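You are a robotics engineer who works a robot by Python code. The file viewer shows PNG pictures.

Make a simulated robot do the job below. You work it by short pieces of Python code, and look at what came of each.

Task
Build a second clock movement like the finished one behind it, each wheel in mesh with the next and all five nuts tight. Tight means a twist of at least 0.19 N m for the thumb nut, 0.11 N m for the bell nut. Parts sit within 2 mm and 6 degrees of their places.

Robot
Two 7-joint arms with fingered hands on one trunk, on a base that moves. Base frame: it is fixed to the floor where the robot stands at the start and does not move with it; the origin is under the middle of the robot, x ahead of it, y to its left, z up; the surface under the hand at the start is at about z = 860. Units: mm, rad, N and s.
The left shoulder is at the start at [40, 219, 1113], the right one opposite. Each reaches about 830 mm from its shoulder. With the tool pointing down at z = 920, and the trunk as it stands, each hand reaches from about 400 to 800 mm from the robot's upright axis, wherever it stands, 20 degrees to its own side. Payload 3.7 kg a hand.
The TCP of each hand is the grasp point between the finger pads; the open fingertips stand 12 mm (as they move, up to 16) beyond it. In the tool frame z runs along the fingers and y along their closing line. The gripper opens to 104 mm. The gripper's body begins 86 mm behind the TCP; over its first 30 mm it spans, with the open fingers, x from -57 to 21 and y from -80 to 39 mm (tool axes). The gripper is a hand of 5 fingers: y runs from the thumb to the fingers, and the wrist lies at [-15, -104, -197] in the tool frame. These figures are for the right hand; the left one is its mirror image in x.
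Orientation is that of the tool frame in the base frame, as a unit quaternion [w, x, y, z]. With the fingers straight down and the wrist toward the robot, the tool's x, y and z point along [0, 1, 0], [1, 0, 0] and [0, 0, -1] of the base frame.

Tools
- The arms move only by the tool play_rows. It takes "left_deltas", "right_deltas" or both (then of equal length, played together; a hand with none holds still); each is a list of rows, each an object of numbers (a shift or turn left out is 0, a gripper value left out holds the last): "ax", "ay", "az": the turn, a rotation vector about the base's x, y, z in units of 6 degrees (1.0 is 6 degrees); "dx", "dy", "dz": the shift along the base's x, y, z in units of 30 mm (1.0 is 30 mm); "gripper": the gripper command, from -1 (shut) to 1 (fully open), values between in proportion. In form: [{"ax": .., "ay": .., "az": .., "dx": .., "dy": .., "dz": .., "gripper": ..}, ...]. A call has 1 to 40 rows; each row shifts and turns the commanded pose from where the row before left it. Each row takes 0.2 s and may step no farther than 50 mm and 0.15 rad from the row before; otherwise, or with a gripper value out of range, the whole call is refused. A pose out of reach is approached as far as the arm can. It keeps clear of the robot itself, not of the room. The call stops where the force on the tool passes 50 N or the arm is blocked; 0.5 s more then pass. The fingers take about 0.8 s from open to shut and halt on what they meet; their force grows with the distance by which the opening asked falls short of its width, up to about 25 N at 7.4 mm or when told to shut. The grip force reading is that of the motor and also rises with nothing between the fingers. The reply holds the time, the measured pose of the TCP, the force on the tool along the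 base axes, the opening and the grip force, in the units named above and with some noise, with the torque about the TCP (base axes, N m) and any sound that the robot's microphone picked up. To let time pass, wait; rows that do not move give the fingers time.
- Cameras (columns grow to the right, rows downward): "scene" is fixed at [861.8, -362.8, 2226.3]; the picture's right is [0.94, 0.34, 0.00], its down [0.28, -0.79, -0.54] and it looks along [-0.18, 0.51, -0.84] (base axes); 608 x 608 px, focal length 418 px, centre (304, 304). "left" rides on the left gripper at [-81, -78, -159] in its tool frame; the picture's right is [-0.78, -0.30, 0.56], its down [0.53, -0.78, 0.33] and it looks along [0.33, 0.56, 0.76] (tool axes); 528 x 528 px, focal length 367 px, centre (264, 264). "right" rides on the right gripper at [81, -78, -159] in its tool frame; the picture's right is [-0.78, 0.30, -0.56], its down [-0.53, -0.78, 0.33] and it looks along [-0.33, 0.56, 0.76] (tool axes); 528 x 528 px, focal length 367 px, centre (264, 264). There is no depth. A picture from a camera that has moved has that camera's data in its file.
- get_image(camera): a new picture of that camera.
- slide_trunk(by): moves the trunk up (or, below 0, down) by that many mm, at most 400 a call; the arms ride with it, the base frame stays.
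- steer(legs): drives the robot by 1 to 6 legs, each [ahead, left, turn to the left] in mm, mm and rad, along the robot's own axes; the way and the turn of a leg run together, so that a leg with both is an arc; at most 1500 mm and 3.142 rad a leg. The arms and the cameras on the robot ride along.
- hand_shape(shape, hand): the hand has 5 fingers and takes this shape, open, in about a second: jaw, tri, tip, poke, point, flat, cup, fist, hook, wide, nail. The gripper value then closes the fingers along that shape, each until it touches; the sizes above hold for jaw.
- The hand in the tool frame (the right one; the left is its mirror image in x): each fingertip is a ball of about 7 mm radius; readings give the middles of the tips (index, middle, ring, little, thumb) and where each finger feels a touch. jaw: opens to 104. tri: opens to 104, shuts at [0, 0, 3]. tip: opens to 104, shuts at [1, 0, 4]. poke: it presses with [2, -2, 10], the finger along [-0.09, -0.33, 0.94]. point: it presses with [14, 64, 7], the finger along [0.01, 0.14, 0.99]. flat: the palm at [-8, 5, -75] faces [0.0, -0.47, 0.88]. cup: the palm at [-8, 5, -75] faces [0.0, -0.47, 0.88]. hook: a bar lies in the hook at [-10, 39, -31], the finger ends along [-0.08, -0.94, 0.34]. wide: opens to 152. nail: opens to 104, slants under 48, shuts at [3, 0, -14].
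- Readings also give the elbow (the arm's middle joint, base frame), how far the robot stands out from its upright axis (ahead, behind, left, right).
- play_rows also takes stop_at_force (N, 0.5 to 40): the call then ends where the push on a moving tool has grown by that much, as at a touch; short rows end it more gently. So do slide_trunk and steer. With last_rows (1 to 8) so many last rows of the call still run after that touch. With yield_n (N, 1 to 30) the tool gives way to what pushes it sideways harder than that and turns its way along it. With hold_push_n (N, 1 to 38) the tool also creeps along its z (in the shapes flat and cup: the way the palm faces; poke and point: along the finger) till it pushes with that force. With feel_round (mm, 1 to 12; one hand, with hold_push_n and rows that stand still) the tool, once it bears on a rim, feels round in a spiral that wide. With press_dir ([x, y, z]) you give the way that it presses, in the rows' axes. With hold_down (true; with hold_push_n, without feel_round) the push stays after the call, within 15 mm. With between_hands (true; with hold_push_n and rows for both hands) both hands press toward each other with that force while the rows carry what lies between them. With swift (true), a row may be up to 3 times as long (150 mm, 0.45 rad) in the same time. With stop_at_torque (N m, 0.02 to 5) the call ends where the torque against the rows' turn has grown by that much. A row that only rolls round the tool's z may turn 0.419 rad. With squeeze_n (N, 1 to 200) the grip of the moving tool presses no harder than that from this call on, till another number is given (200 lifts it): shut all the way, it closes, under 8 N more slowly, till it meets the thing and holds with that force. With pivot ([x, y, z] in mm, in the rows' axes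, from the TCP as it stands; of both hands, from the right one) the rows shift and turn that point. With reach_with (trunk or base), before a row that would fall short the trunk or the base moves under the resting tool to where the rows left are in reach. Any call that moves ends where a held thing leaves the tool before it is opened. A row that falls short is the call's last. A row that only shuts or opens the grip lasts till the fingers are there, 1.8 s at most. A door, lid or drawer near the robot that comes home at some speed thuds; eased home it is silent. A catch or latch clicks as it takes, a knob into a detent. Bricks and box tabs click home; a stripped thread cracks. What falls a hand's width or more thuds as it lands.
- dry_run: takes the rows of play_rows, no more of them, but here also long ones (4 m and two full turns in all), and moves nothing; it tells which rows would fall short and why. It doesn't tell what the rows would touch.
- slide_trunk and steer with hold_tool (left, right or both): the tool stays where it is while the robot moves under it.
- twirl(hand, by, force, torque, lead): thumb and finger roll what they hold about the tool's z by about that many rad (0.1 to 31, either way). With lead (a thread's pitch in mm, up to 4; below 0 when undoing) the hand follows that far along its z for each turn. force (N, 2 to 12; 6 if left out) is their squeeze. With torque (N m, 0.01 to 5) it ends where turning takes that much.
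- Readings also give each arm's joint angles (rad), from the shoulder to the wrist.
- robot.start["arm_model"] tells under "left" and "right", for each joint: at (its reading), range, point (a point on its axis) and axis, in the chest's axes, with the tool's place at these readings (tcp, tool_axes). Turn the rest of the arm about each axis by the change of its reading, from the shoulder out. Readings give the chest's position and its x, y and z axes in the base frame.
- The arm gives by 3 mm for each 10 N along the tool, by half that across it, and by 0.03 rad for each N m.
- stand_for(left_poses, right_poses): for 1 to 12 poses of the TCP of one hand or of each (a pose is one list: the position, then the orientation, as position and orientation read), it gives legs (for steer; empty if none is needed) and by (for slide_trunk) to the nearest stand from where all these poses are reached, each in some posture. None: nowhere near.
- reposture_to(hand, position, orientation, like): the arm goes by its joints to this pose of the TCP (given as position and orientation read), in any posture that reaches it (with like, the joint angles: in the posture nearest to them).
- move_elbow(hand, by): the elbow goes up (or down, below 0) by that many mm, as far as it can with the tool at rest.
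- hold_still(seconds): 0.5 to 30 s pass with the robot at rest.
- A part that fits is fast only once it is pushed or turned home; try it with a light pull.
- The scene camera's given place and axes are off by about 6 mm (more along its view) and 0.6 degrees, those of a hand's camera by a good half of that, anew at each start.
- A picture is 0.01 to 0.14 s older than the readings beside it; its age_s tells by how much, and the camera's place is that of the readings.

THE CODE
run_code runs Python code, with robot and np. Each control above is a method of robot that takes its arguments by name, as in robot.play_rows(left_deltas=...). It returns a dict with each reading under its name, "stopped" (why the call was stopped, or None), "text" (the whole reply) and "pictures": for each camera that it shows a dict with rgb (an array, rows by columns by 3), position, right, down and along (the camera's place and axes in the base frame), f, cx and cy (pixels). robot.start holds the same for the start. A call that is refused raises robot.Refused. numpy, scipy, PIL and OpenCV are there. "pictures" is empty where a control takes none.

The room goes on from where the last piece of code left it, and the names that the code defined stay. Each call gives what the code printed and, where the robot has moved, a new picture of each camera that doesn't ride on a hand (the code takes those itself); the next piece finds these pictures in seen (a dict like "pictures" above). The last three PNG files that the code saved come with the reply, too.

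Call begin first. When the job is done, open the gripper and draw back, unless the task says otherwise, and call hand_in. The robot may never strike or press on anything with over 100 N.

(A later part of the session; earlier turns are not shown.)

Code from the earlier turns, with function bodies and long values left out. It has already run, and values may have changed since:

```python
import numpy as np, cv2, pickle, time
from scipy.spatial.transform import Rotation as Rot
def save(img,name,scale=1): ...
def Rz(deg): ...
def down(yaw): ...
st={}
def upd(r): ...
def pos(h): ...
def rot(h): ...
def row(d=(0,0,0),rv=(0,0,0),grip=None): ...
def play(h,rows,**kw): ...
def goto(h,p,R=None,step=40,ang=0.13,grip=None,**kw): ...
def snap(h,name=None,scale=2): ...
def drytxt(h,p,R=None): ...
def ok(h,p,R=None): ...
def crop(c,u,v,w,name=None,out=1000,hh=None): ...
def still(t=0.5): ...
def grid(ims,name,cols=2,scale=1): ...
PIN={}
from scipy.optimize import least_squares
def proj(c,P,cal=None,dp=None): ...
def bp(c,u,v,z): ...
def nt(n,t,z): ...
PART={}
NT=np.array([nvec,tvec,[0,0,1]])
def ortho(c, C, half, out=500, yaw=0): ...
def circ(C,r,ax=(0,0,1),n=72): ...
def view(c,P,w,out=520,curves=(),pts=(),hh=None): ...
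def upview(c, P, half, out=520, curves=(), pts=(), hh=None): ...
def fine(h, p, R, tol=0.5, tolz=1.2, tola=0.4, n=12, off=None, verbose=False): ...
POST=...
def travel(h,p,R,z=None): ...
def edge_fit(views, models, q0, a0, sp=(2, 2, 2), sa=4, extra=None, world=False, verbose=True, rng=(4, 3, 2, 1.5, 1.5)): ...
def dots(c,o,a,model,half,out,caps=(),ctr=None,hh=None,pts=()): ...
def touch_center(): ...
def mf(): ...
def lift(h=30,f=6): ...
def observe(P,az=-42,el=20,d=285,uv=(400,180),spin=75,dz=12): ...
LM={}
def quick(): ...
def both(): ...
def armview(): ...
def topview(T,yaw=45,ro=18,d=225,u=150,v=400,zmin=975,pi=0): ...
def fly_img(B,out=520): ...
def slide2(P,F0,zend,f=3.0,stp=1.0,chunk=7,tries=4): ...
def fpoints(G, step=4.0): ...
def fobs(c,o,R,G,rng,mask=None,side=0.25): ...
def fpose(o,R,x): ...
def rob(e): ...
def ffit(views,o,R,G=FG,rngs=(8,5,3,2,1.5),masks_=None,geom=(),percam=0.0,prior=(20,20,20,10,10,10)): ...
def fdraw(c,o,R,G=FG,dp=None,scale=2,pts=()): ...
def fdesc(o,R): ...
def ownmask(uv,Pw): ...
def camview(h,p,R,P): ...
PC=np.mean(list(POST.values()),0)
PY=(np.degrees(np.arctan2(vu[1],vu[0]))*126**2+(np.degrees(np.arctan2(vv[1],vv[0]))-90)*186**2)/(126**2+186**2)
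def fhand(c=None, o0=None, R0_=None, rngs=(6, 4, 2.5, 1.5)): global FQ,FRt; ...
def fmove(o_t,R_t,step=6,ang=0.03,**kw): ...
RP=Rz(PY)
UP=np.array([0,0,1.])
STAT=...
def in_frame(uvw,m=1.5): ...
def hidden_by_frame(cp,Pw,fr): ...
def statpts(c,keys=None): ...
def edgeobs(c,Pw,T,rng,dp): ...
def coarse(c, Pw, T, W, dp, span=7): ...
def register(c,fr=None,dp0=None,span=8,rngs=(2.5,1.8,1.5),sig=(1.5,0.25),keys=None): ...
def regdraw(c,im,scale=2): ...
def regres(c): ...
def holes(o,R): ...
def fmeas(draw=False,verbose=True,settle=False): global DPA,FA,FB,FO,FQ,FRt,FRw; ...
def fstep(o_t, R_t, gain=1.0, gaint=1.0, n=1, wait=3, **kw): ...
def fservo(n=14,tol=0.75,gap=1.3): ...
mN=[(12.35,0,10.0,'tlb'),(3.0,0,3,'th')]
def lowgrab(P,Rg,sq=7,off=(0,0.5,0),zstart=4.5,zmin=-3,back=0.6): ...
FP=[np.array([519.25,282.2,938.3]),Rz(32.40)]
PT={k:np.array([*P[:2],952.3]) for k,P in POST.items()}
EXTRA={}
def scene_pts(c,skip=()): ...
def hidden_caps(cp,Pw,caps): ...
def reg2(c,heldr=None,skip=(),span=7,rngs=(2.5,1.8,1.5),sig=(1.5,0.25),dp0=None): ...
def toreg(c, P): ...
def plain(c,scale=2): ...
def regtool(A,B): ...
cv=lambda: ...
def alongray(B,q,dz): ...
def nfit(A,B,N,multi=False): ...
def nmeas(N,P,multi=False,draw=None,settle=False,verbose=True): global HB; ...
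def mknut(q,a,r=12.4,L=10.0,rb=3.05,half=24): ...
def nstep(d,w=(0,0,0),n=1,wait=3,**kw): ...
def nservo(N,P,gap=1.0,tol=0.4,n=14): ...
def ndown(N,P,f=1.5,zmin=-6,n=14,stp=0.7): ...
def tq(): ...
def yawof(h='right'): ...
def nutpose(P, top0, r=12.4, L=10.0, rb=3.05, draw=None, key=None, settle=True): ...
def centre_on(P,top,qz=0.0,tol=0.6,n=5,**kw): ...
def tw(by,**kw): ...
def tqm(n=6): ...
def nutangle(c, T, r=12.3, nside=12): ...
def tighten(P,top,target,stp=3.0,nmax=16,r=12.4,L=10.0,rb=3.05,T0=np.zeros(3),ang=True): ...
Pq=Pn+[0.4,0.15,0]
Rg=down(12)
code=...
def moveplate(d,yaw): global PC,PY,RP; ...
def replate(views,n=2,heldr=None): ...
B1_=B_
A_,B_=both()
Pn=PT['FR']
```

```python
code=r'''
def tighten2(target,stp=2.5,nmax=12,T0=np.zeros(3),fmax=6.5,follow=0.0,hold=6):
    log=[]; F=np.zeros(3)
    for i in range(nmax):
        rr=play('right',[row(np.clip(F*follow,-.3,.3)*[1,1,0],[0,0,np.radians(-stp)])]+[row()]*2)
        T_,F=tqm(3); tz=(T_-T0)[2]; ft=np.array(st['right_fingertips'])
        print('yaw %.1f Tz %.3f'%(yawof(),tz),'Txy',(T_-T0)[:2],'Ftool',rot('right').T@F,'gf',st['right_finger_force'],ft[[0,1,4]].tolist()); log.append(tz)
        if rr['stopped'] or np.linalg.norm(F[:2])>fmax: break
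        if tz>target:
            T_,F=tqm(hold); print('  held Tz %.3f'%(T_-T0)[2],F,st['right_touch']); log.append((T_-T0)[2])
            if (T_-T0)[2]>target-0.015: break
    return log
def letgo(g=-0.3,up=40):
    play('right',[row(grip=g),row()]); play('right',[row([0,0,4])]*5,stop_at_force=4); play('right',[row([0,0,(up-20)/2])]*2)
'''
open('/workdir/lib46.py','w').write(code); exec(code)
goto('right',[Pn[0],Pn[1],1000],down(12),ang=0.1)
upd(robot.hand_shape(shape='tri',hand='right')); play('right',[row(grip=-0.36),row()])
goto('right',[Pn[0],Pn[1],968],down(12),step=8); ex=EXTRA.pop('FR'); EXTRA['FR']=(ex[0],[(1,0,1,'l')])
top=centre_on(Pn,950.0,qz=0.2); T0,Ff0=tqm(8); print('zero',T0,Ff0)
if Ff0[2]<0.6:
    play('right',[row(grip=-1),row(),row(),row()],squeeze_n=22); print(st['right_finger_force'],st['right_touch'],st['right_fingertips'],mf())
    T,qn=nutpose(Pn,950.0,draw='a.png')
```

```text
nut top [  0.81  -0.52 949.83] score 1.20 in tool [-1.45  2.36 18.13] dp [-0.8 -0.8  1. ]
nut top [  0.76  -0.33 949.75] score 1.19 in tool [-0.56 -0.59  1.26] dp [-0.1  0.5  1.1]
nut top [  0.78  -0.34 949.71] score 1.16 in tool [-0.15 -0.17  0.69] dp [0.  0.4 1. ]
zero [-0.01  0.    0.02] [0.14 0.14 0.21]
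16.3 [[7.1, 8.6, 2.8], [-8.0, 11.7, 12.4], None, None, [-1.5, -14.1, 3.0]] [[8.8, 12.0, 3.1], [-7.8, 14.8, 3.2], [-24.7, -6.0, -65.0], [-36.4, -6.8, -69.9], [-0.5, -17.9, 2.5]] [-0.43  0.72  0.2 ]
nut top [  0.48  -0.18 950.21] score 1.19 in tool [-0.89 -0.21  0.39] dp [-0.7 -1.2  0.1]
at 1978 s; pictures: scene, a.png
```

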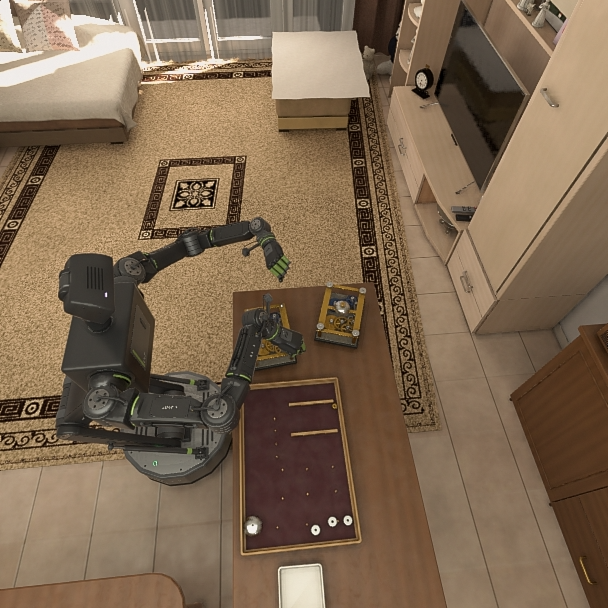

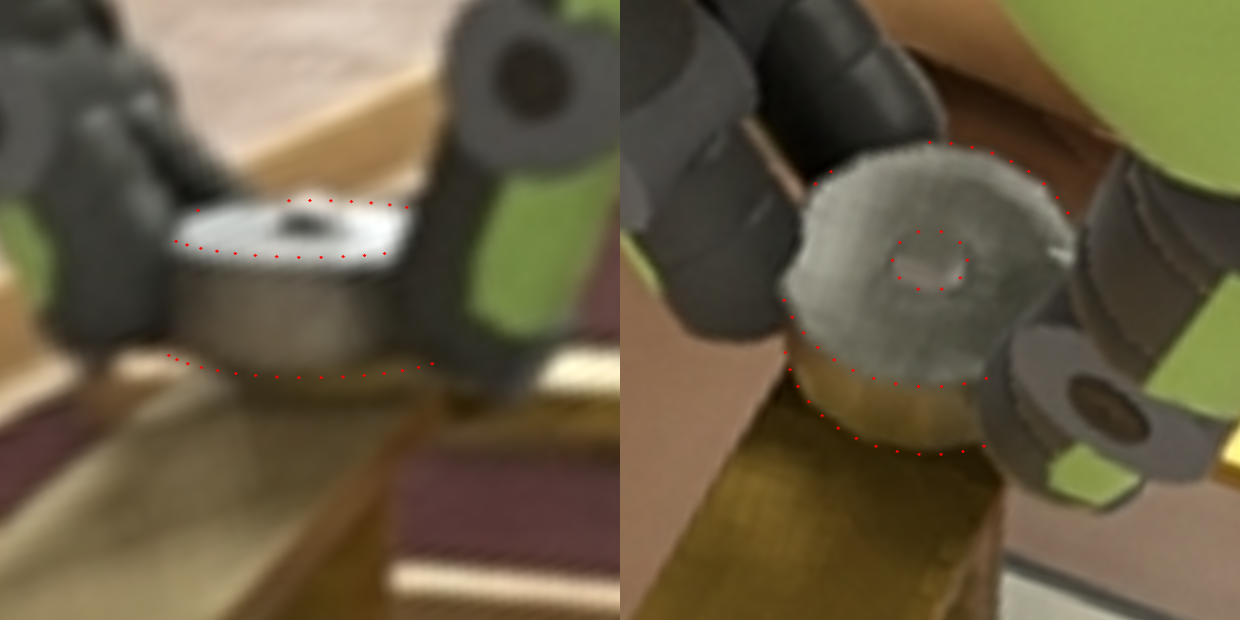

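```python
def clean_grip(P,top,qz=1.3,sq=22,g=-0.36,tries=4,zmax=7.5,**kw):
    for i in range(tries):
        play('right',[row(grip=g),row()]); top=centre_on(P,top,qz=qz,**kw); T0,Ff0=tqm(6)
        if Ff0[2]>0.6: print('open fingers bear',Ff0); qz+=0.5; continue
        play('right',[row(grip=-1)]+[row()]*6,squeeze_n=sq); t=st['right_touch']; print('gf',st['right_finger_force'],t,mf(),'zero',T0)
        if all(t[j] is not None and t[j][2]<zmax for j in((0,1,4) if st['right_shape']=='tri' else (0,4))): return T0
        qz+=0.5
    return None
T0=clean_grip(Pn,950.0)
if T0 is not None: log=tighten2(0.25,T0=T0*0.5)
```

```text
nut top [  0.82  -0.25 949.88] score 1.18 in tool [-1.03  0.58  1.11] dp [-0.7 -0.2  0.6]
nut top [  0.98  -0.26 949.81] score 1.18 in tool [0.19 0.24 0.63] dp [-0.4 -0.2  0.7]
gf 22.5 [[7.8, 9.0, 4.4], [-6.3, 8.5, 2.7], None, None, [-0.6, -13.0, 2.5]] [-0.7  -0.11  0.19] zero [-0.01 -0.   -0.01]
yaw 9.5 Tz 0.070 Txy [0.01 0.01] Ftool [ 1.57 -2.51  0.19] gf 22.2 [[8.6, 10.9, 4.3], [-8.0, 10.8, 3.2], [0.2, -16.5, 2.9]]
yaw 6.8 Tz 0.063 Txy [ 0.03 -0.03] Ftool [ 0.52 -3.5  -0.57] gf 22.2 [[10.2, 10.5, 4.7], [-9.0, 10.2, 3.4], [-0.4, -15.2, 2.8]]
yaw 4.5 Tz 0.083 Txy [ 0.02 -0.01] Ftool [ 0.04 -3.14 -0.67] gf 21.5 [[10.2, 10.5, 4.7], [-9.0, 10.2, 3.4], [-0.9, -15.9, 2.6]]
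yaw 2.3 Tz 0.133 Txy [ 0.04 -0.03] Ftool [ 1.7  -2.43 -0.51] gf 21.9 [[9.5, 10.3, 4.4], [-9.0, 10.2, 3.4], [-1.2, -15.7, 2.0]]
yaw -0.2 Tz 0.190 Txy [0.03 0.01] Ftool [ 1.46 -2.   -0.68] gf 22.1 [[8.6, 10.9, 4.4], [-10.4, 10.4, 2.8], [-1.2, -15.7, 2.0]]
yaw -2.4 Tz 0.217 Txy [ 0.03 -0.  ] Ftool [ 1.69 -1.84 -0.01] gf 21.9 [[8.0, 11.1, 3.2], [-8.6, 9.8, 3.1], [-1.2, -15.7, 2.0]]
yaw -4.9 Tz 0.247 Txy [ 0. -0.] Ftool [-1.57 -1.03 -1.  ] gf 22.5 [[8.0, 11.1, 3.2], [-8.6, 9.8, 3.1], [-2.6, -16.6, 1.3]]
yaw -7.5 Tz 0.293 Txy [ 0.01 -0.01] Ftool [-2.64 -0.36  0.  ] gf 21.8 [[7.6, 11.5, 3.4], [-8.9, 11.4, 3.0], [-0.6, -16.5, 1.5]]
  held Tz 0.283 [-0.82 -2.82 -0.08] [[6.7, 8.4, 3.6], [-7.1, 7.4, 3.6], None, None, [0.1, -11.3, 2.1]]
at 2002 s; pictures: scene
```

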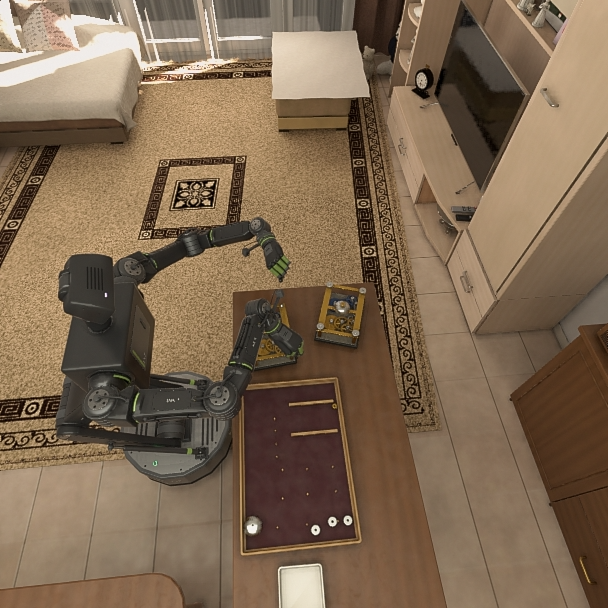

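```python
letgo(); EXTRA['FR']=(np.array([*(PT['FR'][:2]+[0.4,-0.1]),950.0]),[(12.3,0,10,'tl')])
goto('right',[Pn[0],Pn[1],1040],down(25),ang=0.1)
def quat(R): x,y,z,w=Rot.from_matrix(R).as_quat(); return [float(w),float(x),float(y),float(z)]
for k in('N1','N2','N3'): print(k,NT@PART[k])
poses=[[*map(float,PART['N3']+[0,0,dz]),*quat(down(y))] for y in(106,) for dz in(0,60)]+[[*map(float,PART['N1']+[0,0,dz]),*quat(down(y))] for y in(60,) for dz in(0,60)]
r=robot.stand_for(right_poses=poses); print(r['text'])
s=snap('scene'); save(crop(s,300,520,70,out=1000,hh=45),'a.png'); print(st['stands out'],st['robot x, y, heading'])
```

```text
N1 [ 689.02 -592.96  876.5 ]
N2 [ 739.69 -576.23  876.65]
N3 [ 784.5  -577.35  876.44]
legs: [[75.0, -300.0, 0.0], [0.0, 0.0, 0.524]]
by: 0.0
[625.0, 370.0, 507.0, 378.0] [100.0, 19.8, 0.451]
at 2008 s; pictures: scene, a.png
```

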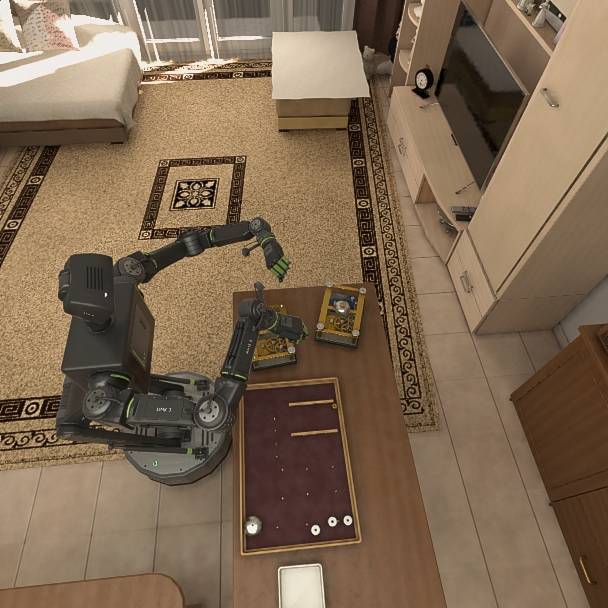

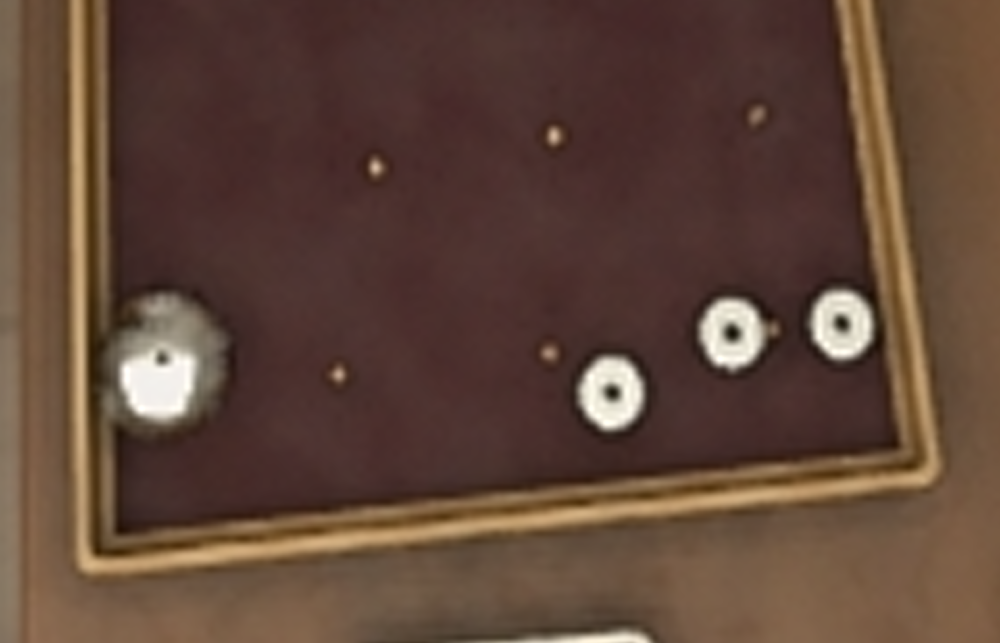

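```python
for z in (450,750,860):
    print(z,[(NT@bp(s,u,v,z)).round().tolist() for u,v in((170,575),(183,600),(0,590))])
print('floor',[(NT@bp(s,u,v,0)).round().tolist() for u,v in((170,575),(230,500),(230,600))])
def stand_test(n,t,head,P,R):
    # reach of a pose from another stand, by moving the pose instead of the robot
    x,y,h=st['robot x, y, heading']; b=nt(n,t,0); Q=Rz(np.degrees(h)-head); P2=np.array([x,y,0])+Q@(P-b); return drytxt('right',P2,Q@R)[:60]
for n,t,hd in((99,-380,25.8),(99,-450,25.8),(99,-380,45),(99,-450,45),(99,-520,45),(99,-450,55)):
    print(n,t,hd,[stand_test(n,t,hd,PART[k]+[0,0,dz],down(y))[:12] for k,y in(('N3',108),('N3',100),('N2',105),('N1',30),('N1',50)) for dz in(0,)])
```

```text
450 [[151.0, -654.0, 450.0], [202.0, -731.0, 450.0], [-439.0, -644.0, 450.0]]
750 [[232.0, -660.0, 750.0], [274.0, -725.0, 750.0], [-259.0, -652.0, 750.0]]
860 [[261.0, -663.0, 860.0], [301.0, -722.0, 860.0], [-193.0, -656.0, 860.0]]
floor [[31.0, -644.0, 0.0], [296.0, -360.0, 0.0], [298.0, -760.0, 0.0]]
99 -380 25.8 ['right hand w', 'right hand w', 'every row is', 'every row is', 'every row is']
99 -450 25.8 ['right hand w', 'right hand w', 'every row is', 'every row is', 'every row is']
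99 -380 45 ['every row is', 'every row is', 'every row is', 'every row is', 'every row is']
99 -450 45 ['every row is', 'every row is', 'every row is', 'every row is', 'every row is']
99 -520 45 ['every row is', 'every row is', 'every row is', 'every row is', 'every row is']
99 -450 55 ['every row is', 'every row is', 'every row is', 'every row is', 'every row is']
at 2008 s; pictures: scene
```

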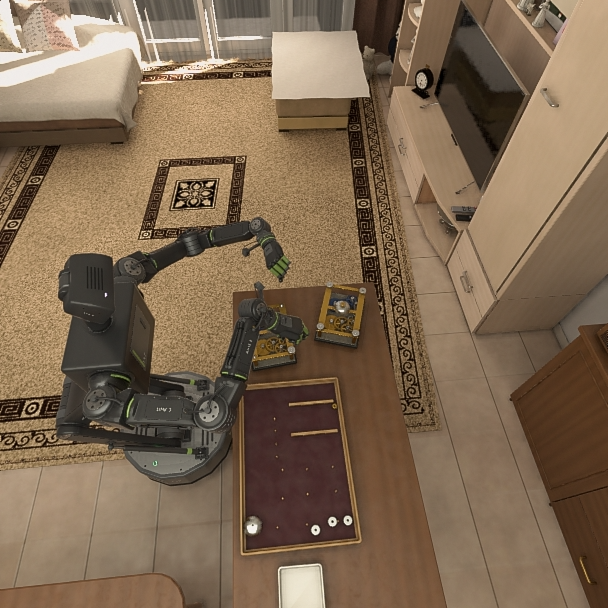

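```python
save(crop(s,140,470,140,out=1100,hh=138),'a.png')
for z in (50,150,300): print(z,[(NT@bp(s,u,v,z)).round().tolist() for u,v in((175,485),(124,440),(231,440),(180,372))])
for n,t,hd in((99,-200,45),(99,-250,45),(99,-300,45),(99,-200,55),(99,-250,55),(99,-300,55),(99,-250,65),(99,-250,35),(99,-300,35)):
    print(n,t,hd,[stand_test(n,t,hd,PART[k]+[0,0,dz],down(y))[:5] for k,y in(('N3',108),('N3',95),('N3',80),('N2',105),('N2',80),('N1',30),('N1',50),('N1',70)) for dz in(0,)])
```

```text
50 [[38.0, -277.0, 50.0], [-239.0, -36.0, 50.0], [307.0, -86.0, 50.0], [21.0, 317.0, 50.0]]
150 [[65.0, -296.0, 150.0], [-199.0, -66.0, 150.0], [322.0, -114.0, 150.0], [49.0, 271.0, 150.0]]
300 [[106.0, -325.0, 300.0], [-139.0, -112.0, 300.0], [344.0, -156.0, 300.0], [90.0, 201.0, 300.0]]
99 -200 45 ['right', 'right', 'every', 'every', 'every', 'every', 'every', 'every']
99 -250 45 ['right', 'every', 'every', 'every', 'every', 'every', 'every', 'every']
99 -300 45 ['every', 'every', 'every', 'every', 'every', 'every', 'every', 'every']
99 -200 55 ['right', 'every', 'every', 'every', 'every', 'every', 'every', 'every']
99 -250 55 ['every', 'every', 'every', 'every', 'every', 'every', 'every', 'every']
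99 -300 55 ['every', 'every', 'every', 'every', 'every', 'every', 'every', 'every']
99 -250 65 ['every', 'every', 'every', 'every', 'every', 'every', 'every', 'every']
99 -250 35 ['right', 'right', 'every', 'every', 'every', 'every', 'every', 'every']
99 -300 35 ['right', 'every', 'every', 'every', 'every', 'every', 'every', 'every']
at 2008 s; pictures: scene, a.png
```

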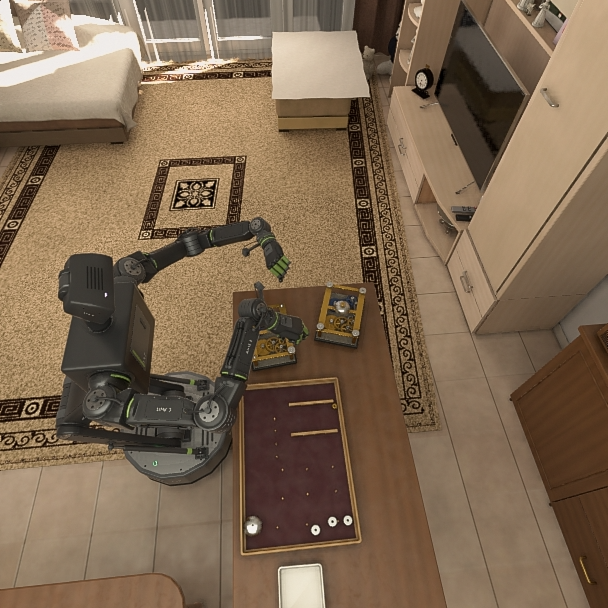

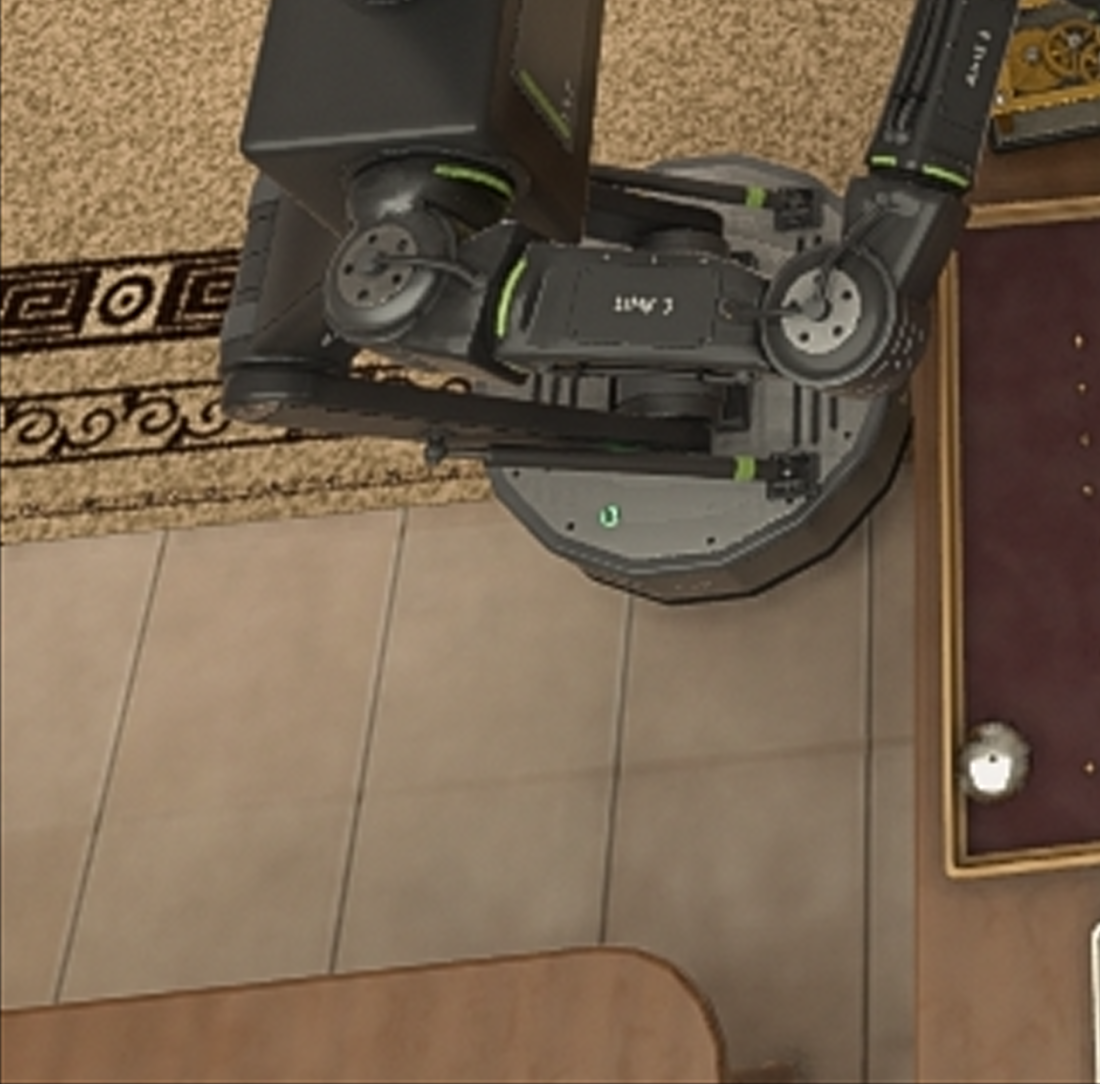

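```python
code=r'''
STAND={'A':(np.array([100.0,19.8]),0.451),'B':(nt(99,-262,0)[:2],np.radians(55))}
def drive(k):
    b,hd=STAND[k]
    for h in('left','right'):
        assert pos(h)[2]>1030,h
    x,y,h=st['robot x, y, heading']
    def shift(h): 
        d=Rz(-np.degrees(h))@np.array([b[0]-x,b[1]-y,0]); return [float(d[0]),float(d[1]),0.0]
    legs=[shift(h),[0.0,0.0,float(hd-h)]] if k=='B' else [[0.0,0.0,float(hd-h)],shift(hd)]
    r=upd(robot.steer(legs=legs)); print(legs,r['stopped'],st['robot x, y, heading'],NT@[*st['robot x, y, heading'][:2],0])
    return r
'''
open('/workdir/lib47.py','w').write(code); exec(code)
goto('left',pos('left')+[0,0,50],step=20)
r=drive('B')
```

```text
[[-3.4847562766872797, -237.65752101267108, 0.0], [0.0, 0.0, 0.5089310885968812]] None [196.5, -191.7, 0.974] [  97.07 -256.78    0.  ]
at 2012 s; pictures: scene
```

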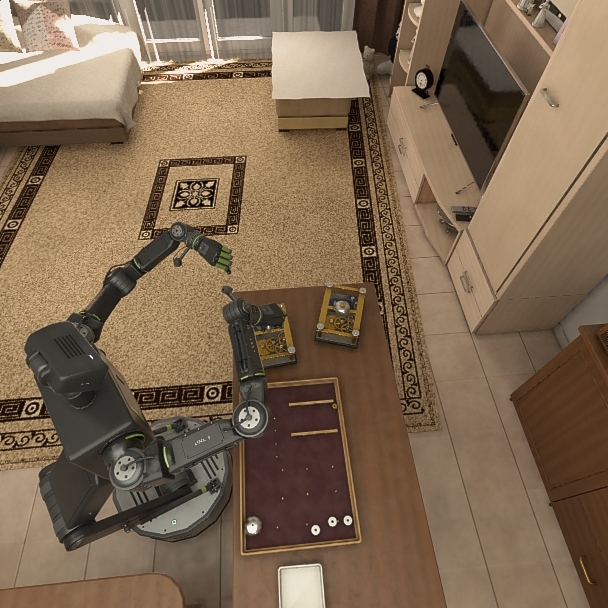

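```python
NC=(PART['N1']+PART['N3'])/2
travel('right',NC+[-30,10,150],down(60),z=1040); print(st['right_elbow'],st['right_joint angles'])
a_,n1=topview(NC,yaw=75,ro=10,d=250,u=160,v=340,zmin=950)
a_,n2=topview(NC,yaw=25,ro=10,d=250,u=160,v=340,zmin=950)
grid([ortho(n1,NC,90,700,25),ortho(n2,NC,90,700,25)],'a.png')
for k in('N1','N2','N3'):
    q,a=edge_fit([n1,n2],[mN,mN],PART[k],[0,0,1],world=True,sa=0.5,sp=(3,3,1)); print(k,q-PART[k],NT@q); PART[k]=q
```

```text
goto off [-1.53  3.16 -2.3 ] 0.2568232182506491
[647.5, -483.5, 1121.0] [1.627, 1.716, -1.244, 1.599, 1.679, -1.33, -0.187]
goto off [-2.69 -0.05  1.8 ] 0.5464694594717983
top [ 875.1  -244.24  877.33] lean deg [ 0.27 -0.02]
N1 [0.04 1.97 0.83] [ 689.89 -591.19  877.33]
top [ 914.27 -208.    876.52] lean deg [ 0.02 -0.14]
N2 [ 0.37  1.63 -0.13] [ 740.71 -574.9   876.52]
top [ 955.17 -190.09  875.82] lean deg [-0.27 -0.1 ]
N3 [ 0.17  1.62 -0.62] [ 785.34 -575.96  875.82]
at 2023 s; pictures: scene, a.png
```

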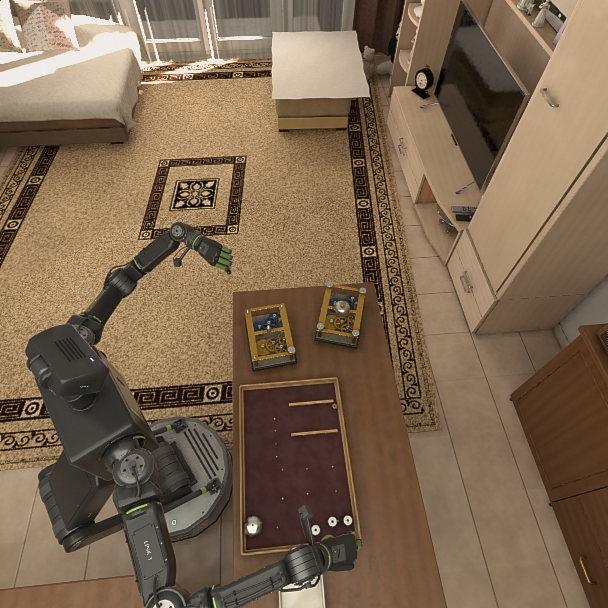

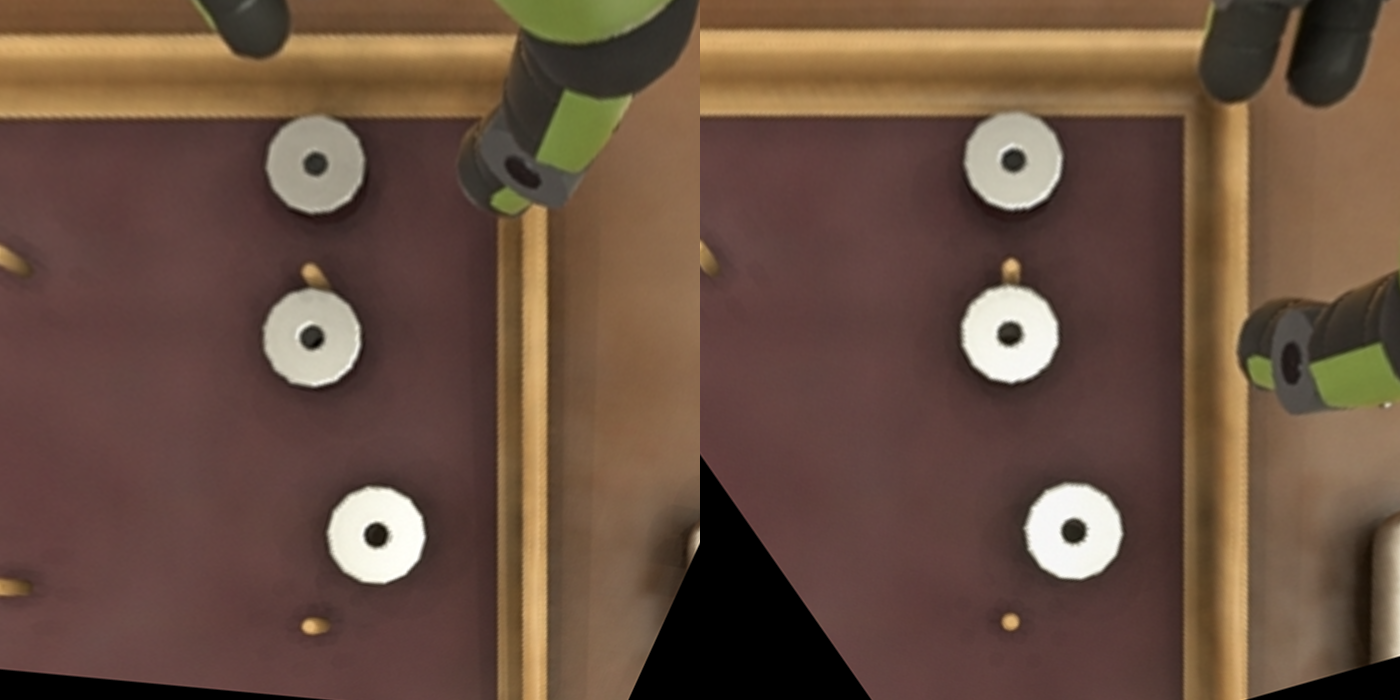

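```python
def prenut(k,yaw,m=None,g=-0.3,dz=24):
    m=m or mN; P=PART[k]; Rg=down(yaw); tx=drytxt('right',P,Rg); assert tx.startswith('every'),tx
    if pos('right')[2]<P[2]+60: goto('right',pos('right')*[1,1,0]+[0,0,P[2]+70],step=15)
    goto('right',P+[0,0,60],Rg,step=20,ang=0.1); play('right',[row(grip=g)]); goto('right',P+[0,0,dz],Rg,step=8); fine('right',P+[0,0,dz],Rg,tol=0.8); still()
    c=snap('right'); q,a=edge_fit([c],[m],P,[0,0,1],world=True,sa=0.3,sp=(3,3,0.2)); print(q-P)
    save(dots(c,q,a,m,45,700,[],q,None,()),'a.png'); return (q+P)/2,Rg
for k in('N1','N2','N3'): PART[k][2]=876.5
print([ (y,drytxt('right',PART['N3'],down(y))[:12]) for y in(108,112,115,118)])
y=115 if ok('right',PART['N3'],down(117)) else 111
Pg,Rg=prenut('N3',y); print(y,st['right_joint angles'],st['right_elbow'])
```

```text
[(108, 'every row is'), (112, 'every row is'), (115, 'every row is'), (118, 'every row is')]
top [ 953.68 -188.77  876.53] lean deg [-0.05 -0.14]
[-1.49  1.33  0.03]
115 [1.442, 1.115, -1.293, 0.365, 2.021, -1.707, -1.747] [720.8, -310.2, 1106.2]
at 2041 s; pictures: scene, a.png
```

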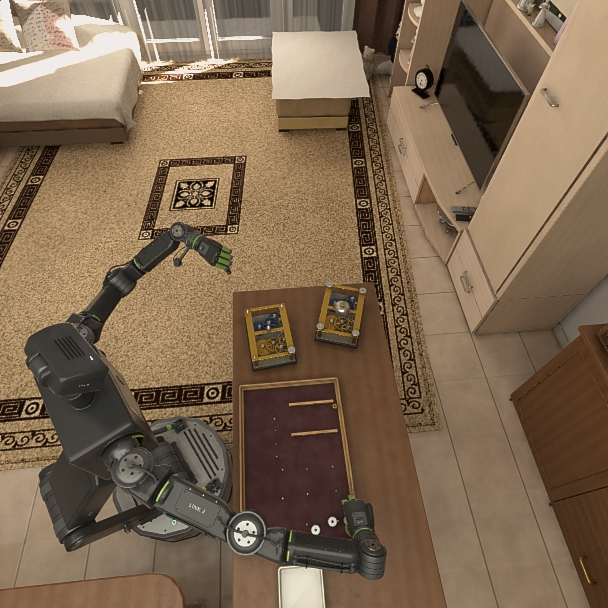

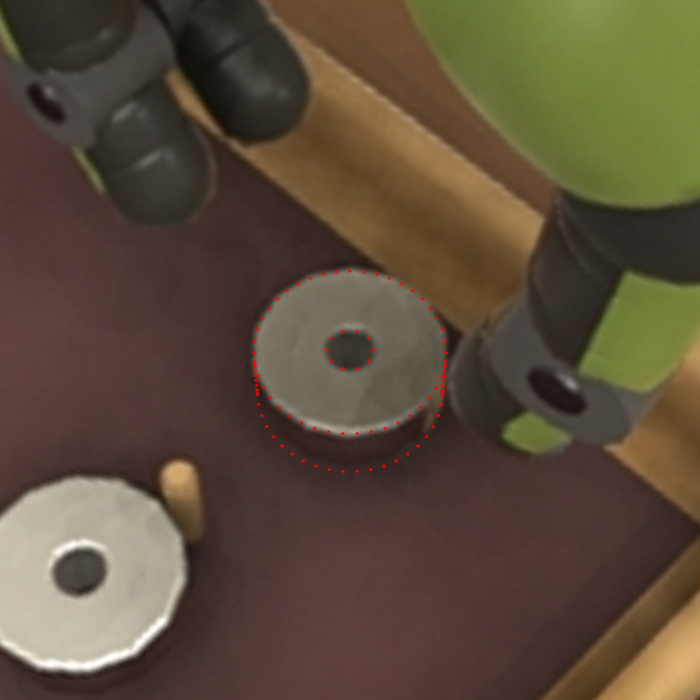

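```python
Pg=Pg+[-0.5,0.4,0]
c=lowgrab(Pg,Rg,sq=7,zstart=3.5); c2=snap('right')
if all(t is not None for t in [st['right_touch'][j] for j in(0,1,4)]): lift(30)
c3=snap('right'); grid([view(c,Pg,55,450),view(c2,Pg,55,450),view(c3,pos('right'),55,450)],'a.png',3)
```

```text
[-0.83  0.88  2.59] [-0.18 -0.22  0.17] [True, True, False, False, True]
[ 0.07 -1.32  1.99] [-0.17 -0.16 -0.12] [True, True, False, False, True]
[0.47 0.48 2.89] [-0.11 -0.08 -0.24] [True, True, False, False, True]
[ 0.27 -1.22  1.19] [-0.35 -0.24 -0.36] [True, True, False, False, True]
[-0.43  1.18  1.99] [-0.1  -0.22 -0.03] [True, True, False, False, True]
[-0.03 -0.62  0.29] [-0.14 -0.27  0.87] [False, False, False, False, True]
gap 16.2 gf 7.0 [[6.9, 13.2, 8.8], [-6.0, 9.0, 3.5], None, None, [-0.1, -16.5, 5.6]] [[8.8, 13.6, 5.0], [-9.6, 13.5, 4.4], [-24.8, -7.3, -57.3], [-35.6, -7.4, -62.9], [-0.2, -20.0, 3.4]] [ 0.37 -0.82  0.69] [-0.98  0.64  3.48]
lifted [ 956.1 -189.1  906.5] [-0.3   0.13 -0.07] [[6.9, 10.4, 4.5], [-6.1, 8.8, 4.4], None, None, [0.4, -13.1, 3.1]] gf 7.1
at 2057 s; pictures: scene, a.png
```

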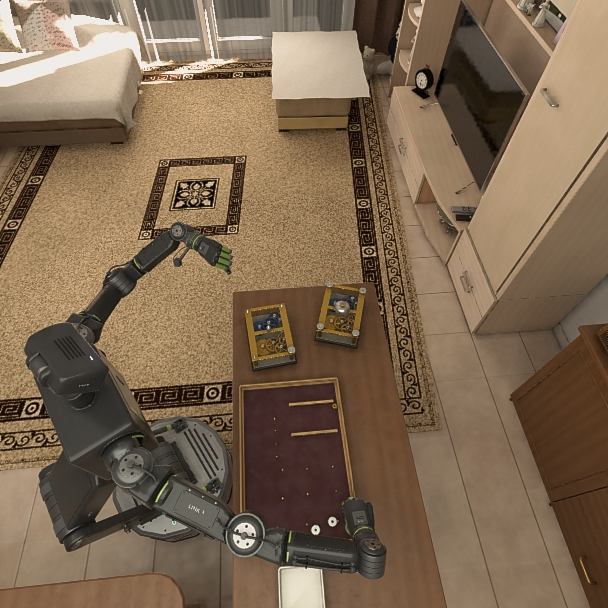

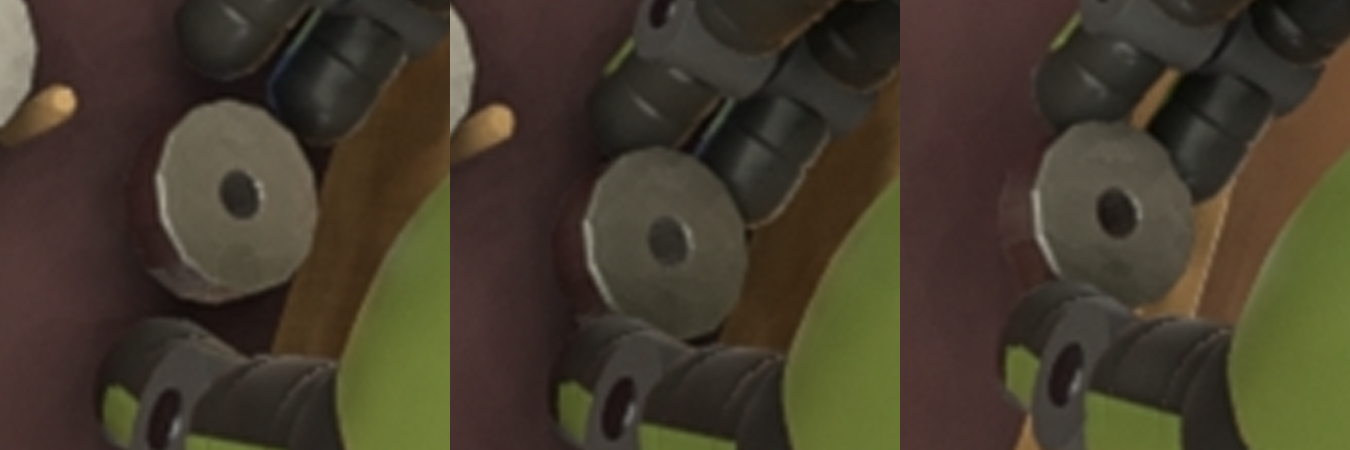

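```python
def carry_back():
    goto('right',pos('right')+[0,0,50],step=15)
    travel('right',nt(640,-235,1038),down(80),z=1000); print(st['right_touch'],st['right_joint angles'])
    drive('A'); print(st['right_touch'],st['right_finger_gap'])
carry_back()
Pn=PT['NR']; observe(Pn,az=-45,el=10,d=290,dz=8,spin=75)
travel('right',Pn+[0,0,45],down(75),z=1035); A_,B_=both()
print(reg2(B_,([0,0,4],[0,0,8],15)),regres(B_)); print(reg2(A_,([0,0,4],[0,0,8],15)),regres(A_))
save(regdraw(B_,plain(B_)),'a.png'); save(regdraw(A_,plain(A_,3),3)[:1100,700:],'b.png')
grid([upview(c,Pn-[0,0,7],16,480,pts=[Pn,Pn-[0,0,14.7]],curves=[circ(Pn-[0,0,0.9],2.95,UP),circ(Pn-[0,0,14.7],2.95,UP)]) for c in(A_,B_)],'c.png')
```

```text
goto off [-0.05  2.21 -4.  ] 0.6684966140942715
[[5.8, 9.4, 5.3], [-6.5, 8.7, 4.0], None, None, [0.5, -12.6, 2.6]] [1.618, 1.115, -1.274, 1.929, 1.449, -1.295, 0.408]
[[0.0, 0.0, -0.5229999999999999], [5.334481233912406, 232.41351791572936, 0.0]] None [106.7, 12.2, 0.448] [101.86 -34.04   0.  ]
[[6.2, 9.9, 5.8], [-7.4, 10.1, 4.1], None, None, [-0.3, -13.6, 3.3]] 15.0
observer [ 582.   72. 1021.] minz 982 posts 54 axis 103 every row is in reach
goto off [-2.08 -1.16 -1.9 ] 0.3098587827994973
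[-1.62 -0.14  0.13  0.02 -0.   -0.01] {'fr': [-0.1, 0.14], 'FL': [-0.58, 0.54], 'NL': [0.01, -0.79], 'NR': [-0.87, -0.55], 'sFL': [0.36, 0.08], 'sNL': [0.11, 0.1], 'sNR': [0.36, 0.42]}
[ 0.51 -0.9   0.45  0.   -0.03 -0.12] {'fr': [0.17, 0.29], 'NL': [-0.22, 0.08], 'NR': [-0.08, 0.0], 'FR': [0.36, -0.22], 'sNR': [0.35, 0.15]}
at 2071 s; pictures: scene, a.png, b.png, c.png
```

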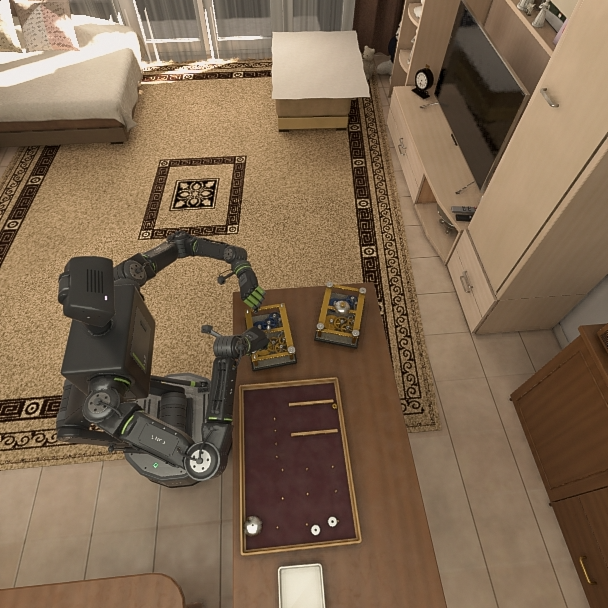

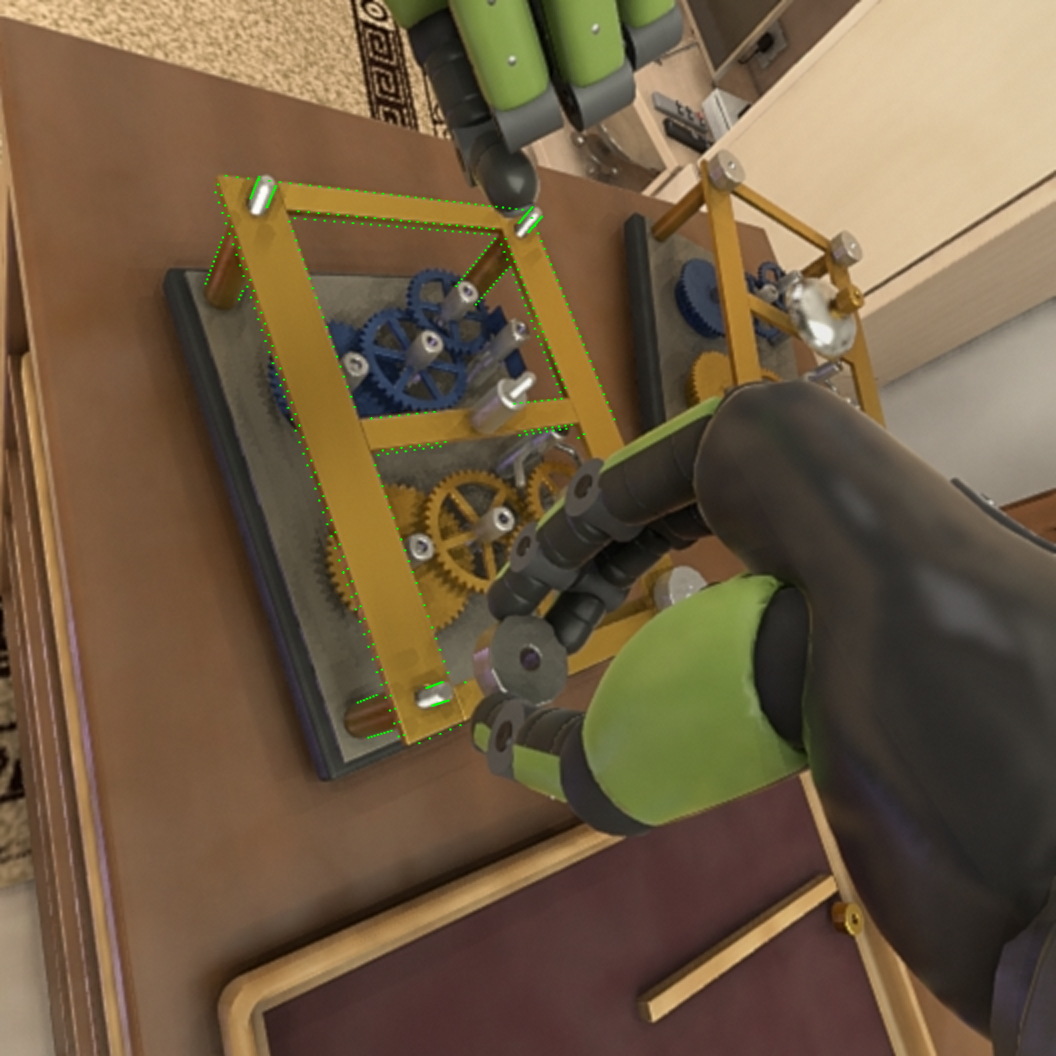

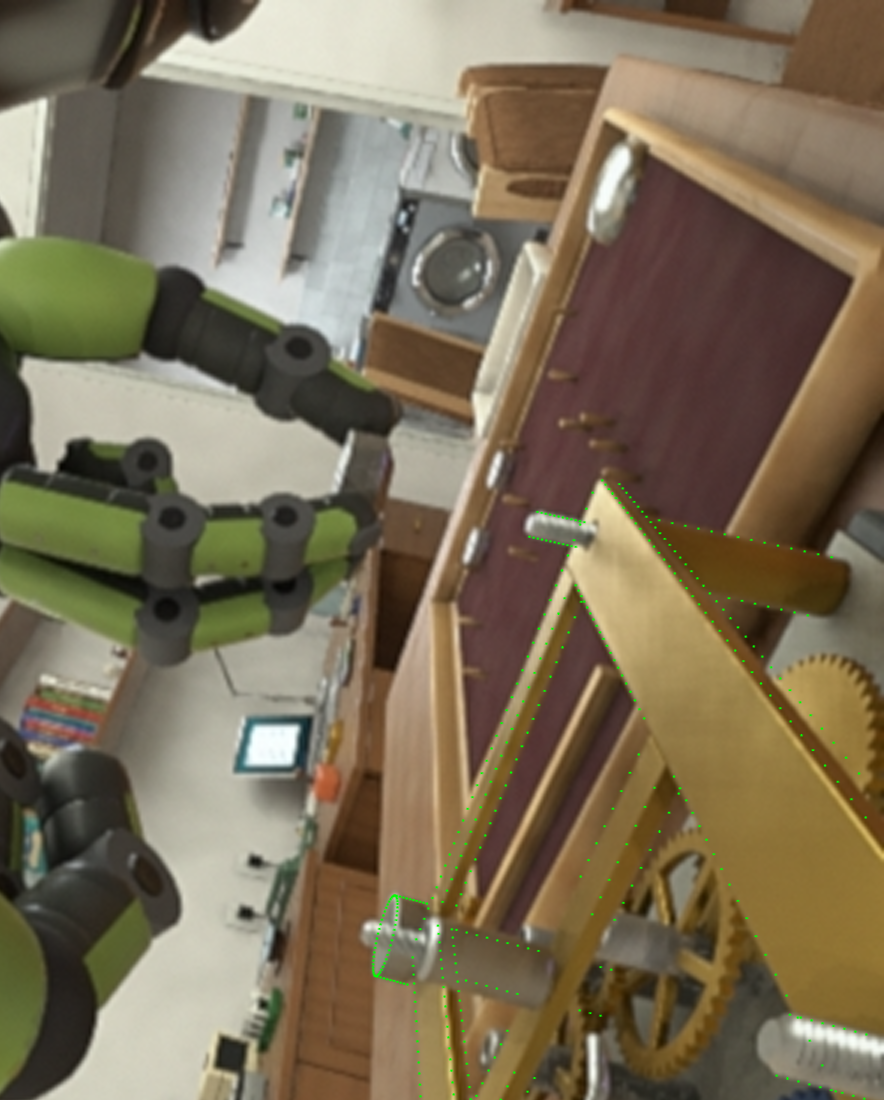

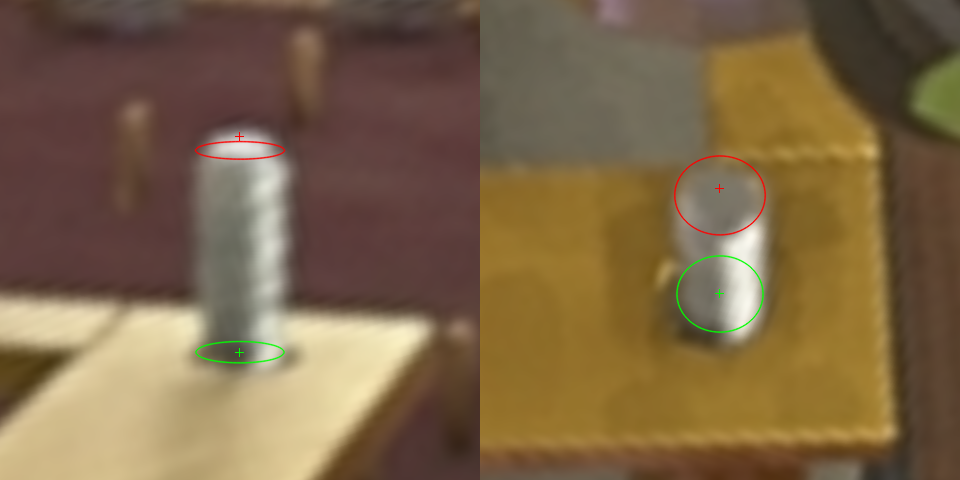

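```python
PT['NR']=PT['NR']+[-0.3,-0.2,0]; Pn=PT['NR']
goto('right',Pn+[0,0,23],down(75),step=8); still(); F0=mf()
Nn=mknut([*touch_center(),0.3],[0,0,-1]); _=nmeas(Nn,Pn,True,'a.png')
```

```text
1.202 [ 0.19 -0.35  0.39] [ 0.31 -0.11]
1.202 [ 0.11 -0.23  0.87] [2.37 0.81]
1.203 [ 0.07 -0.22  0.93] [2.19 0.97]
1.202 [ 0.07 -0.2   0.98] [2.07 1.03]
foot [-0.18  1.47 12.17] lean [-2.01  1.66] q [ 0.07 -0.22  0.93] F [0. 0. 0.] dp [ 0.3 -0.1  0.7]
at 2073 s; pictures: scene, a.png
```

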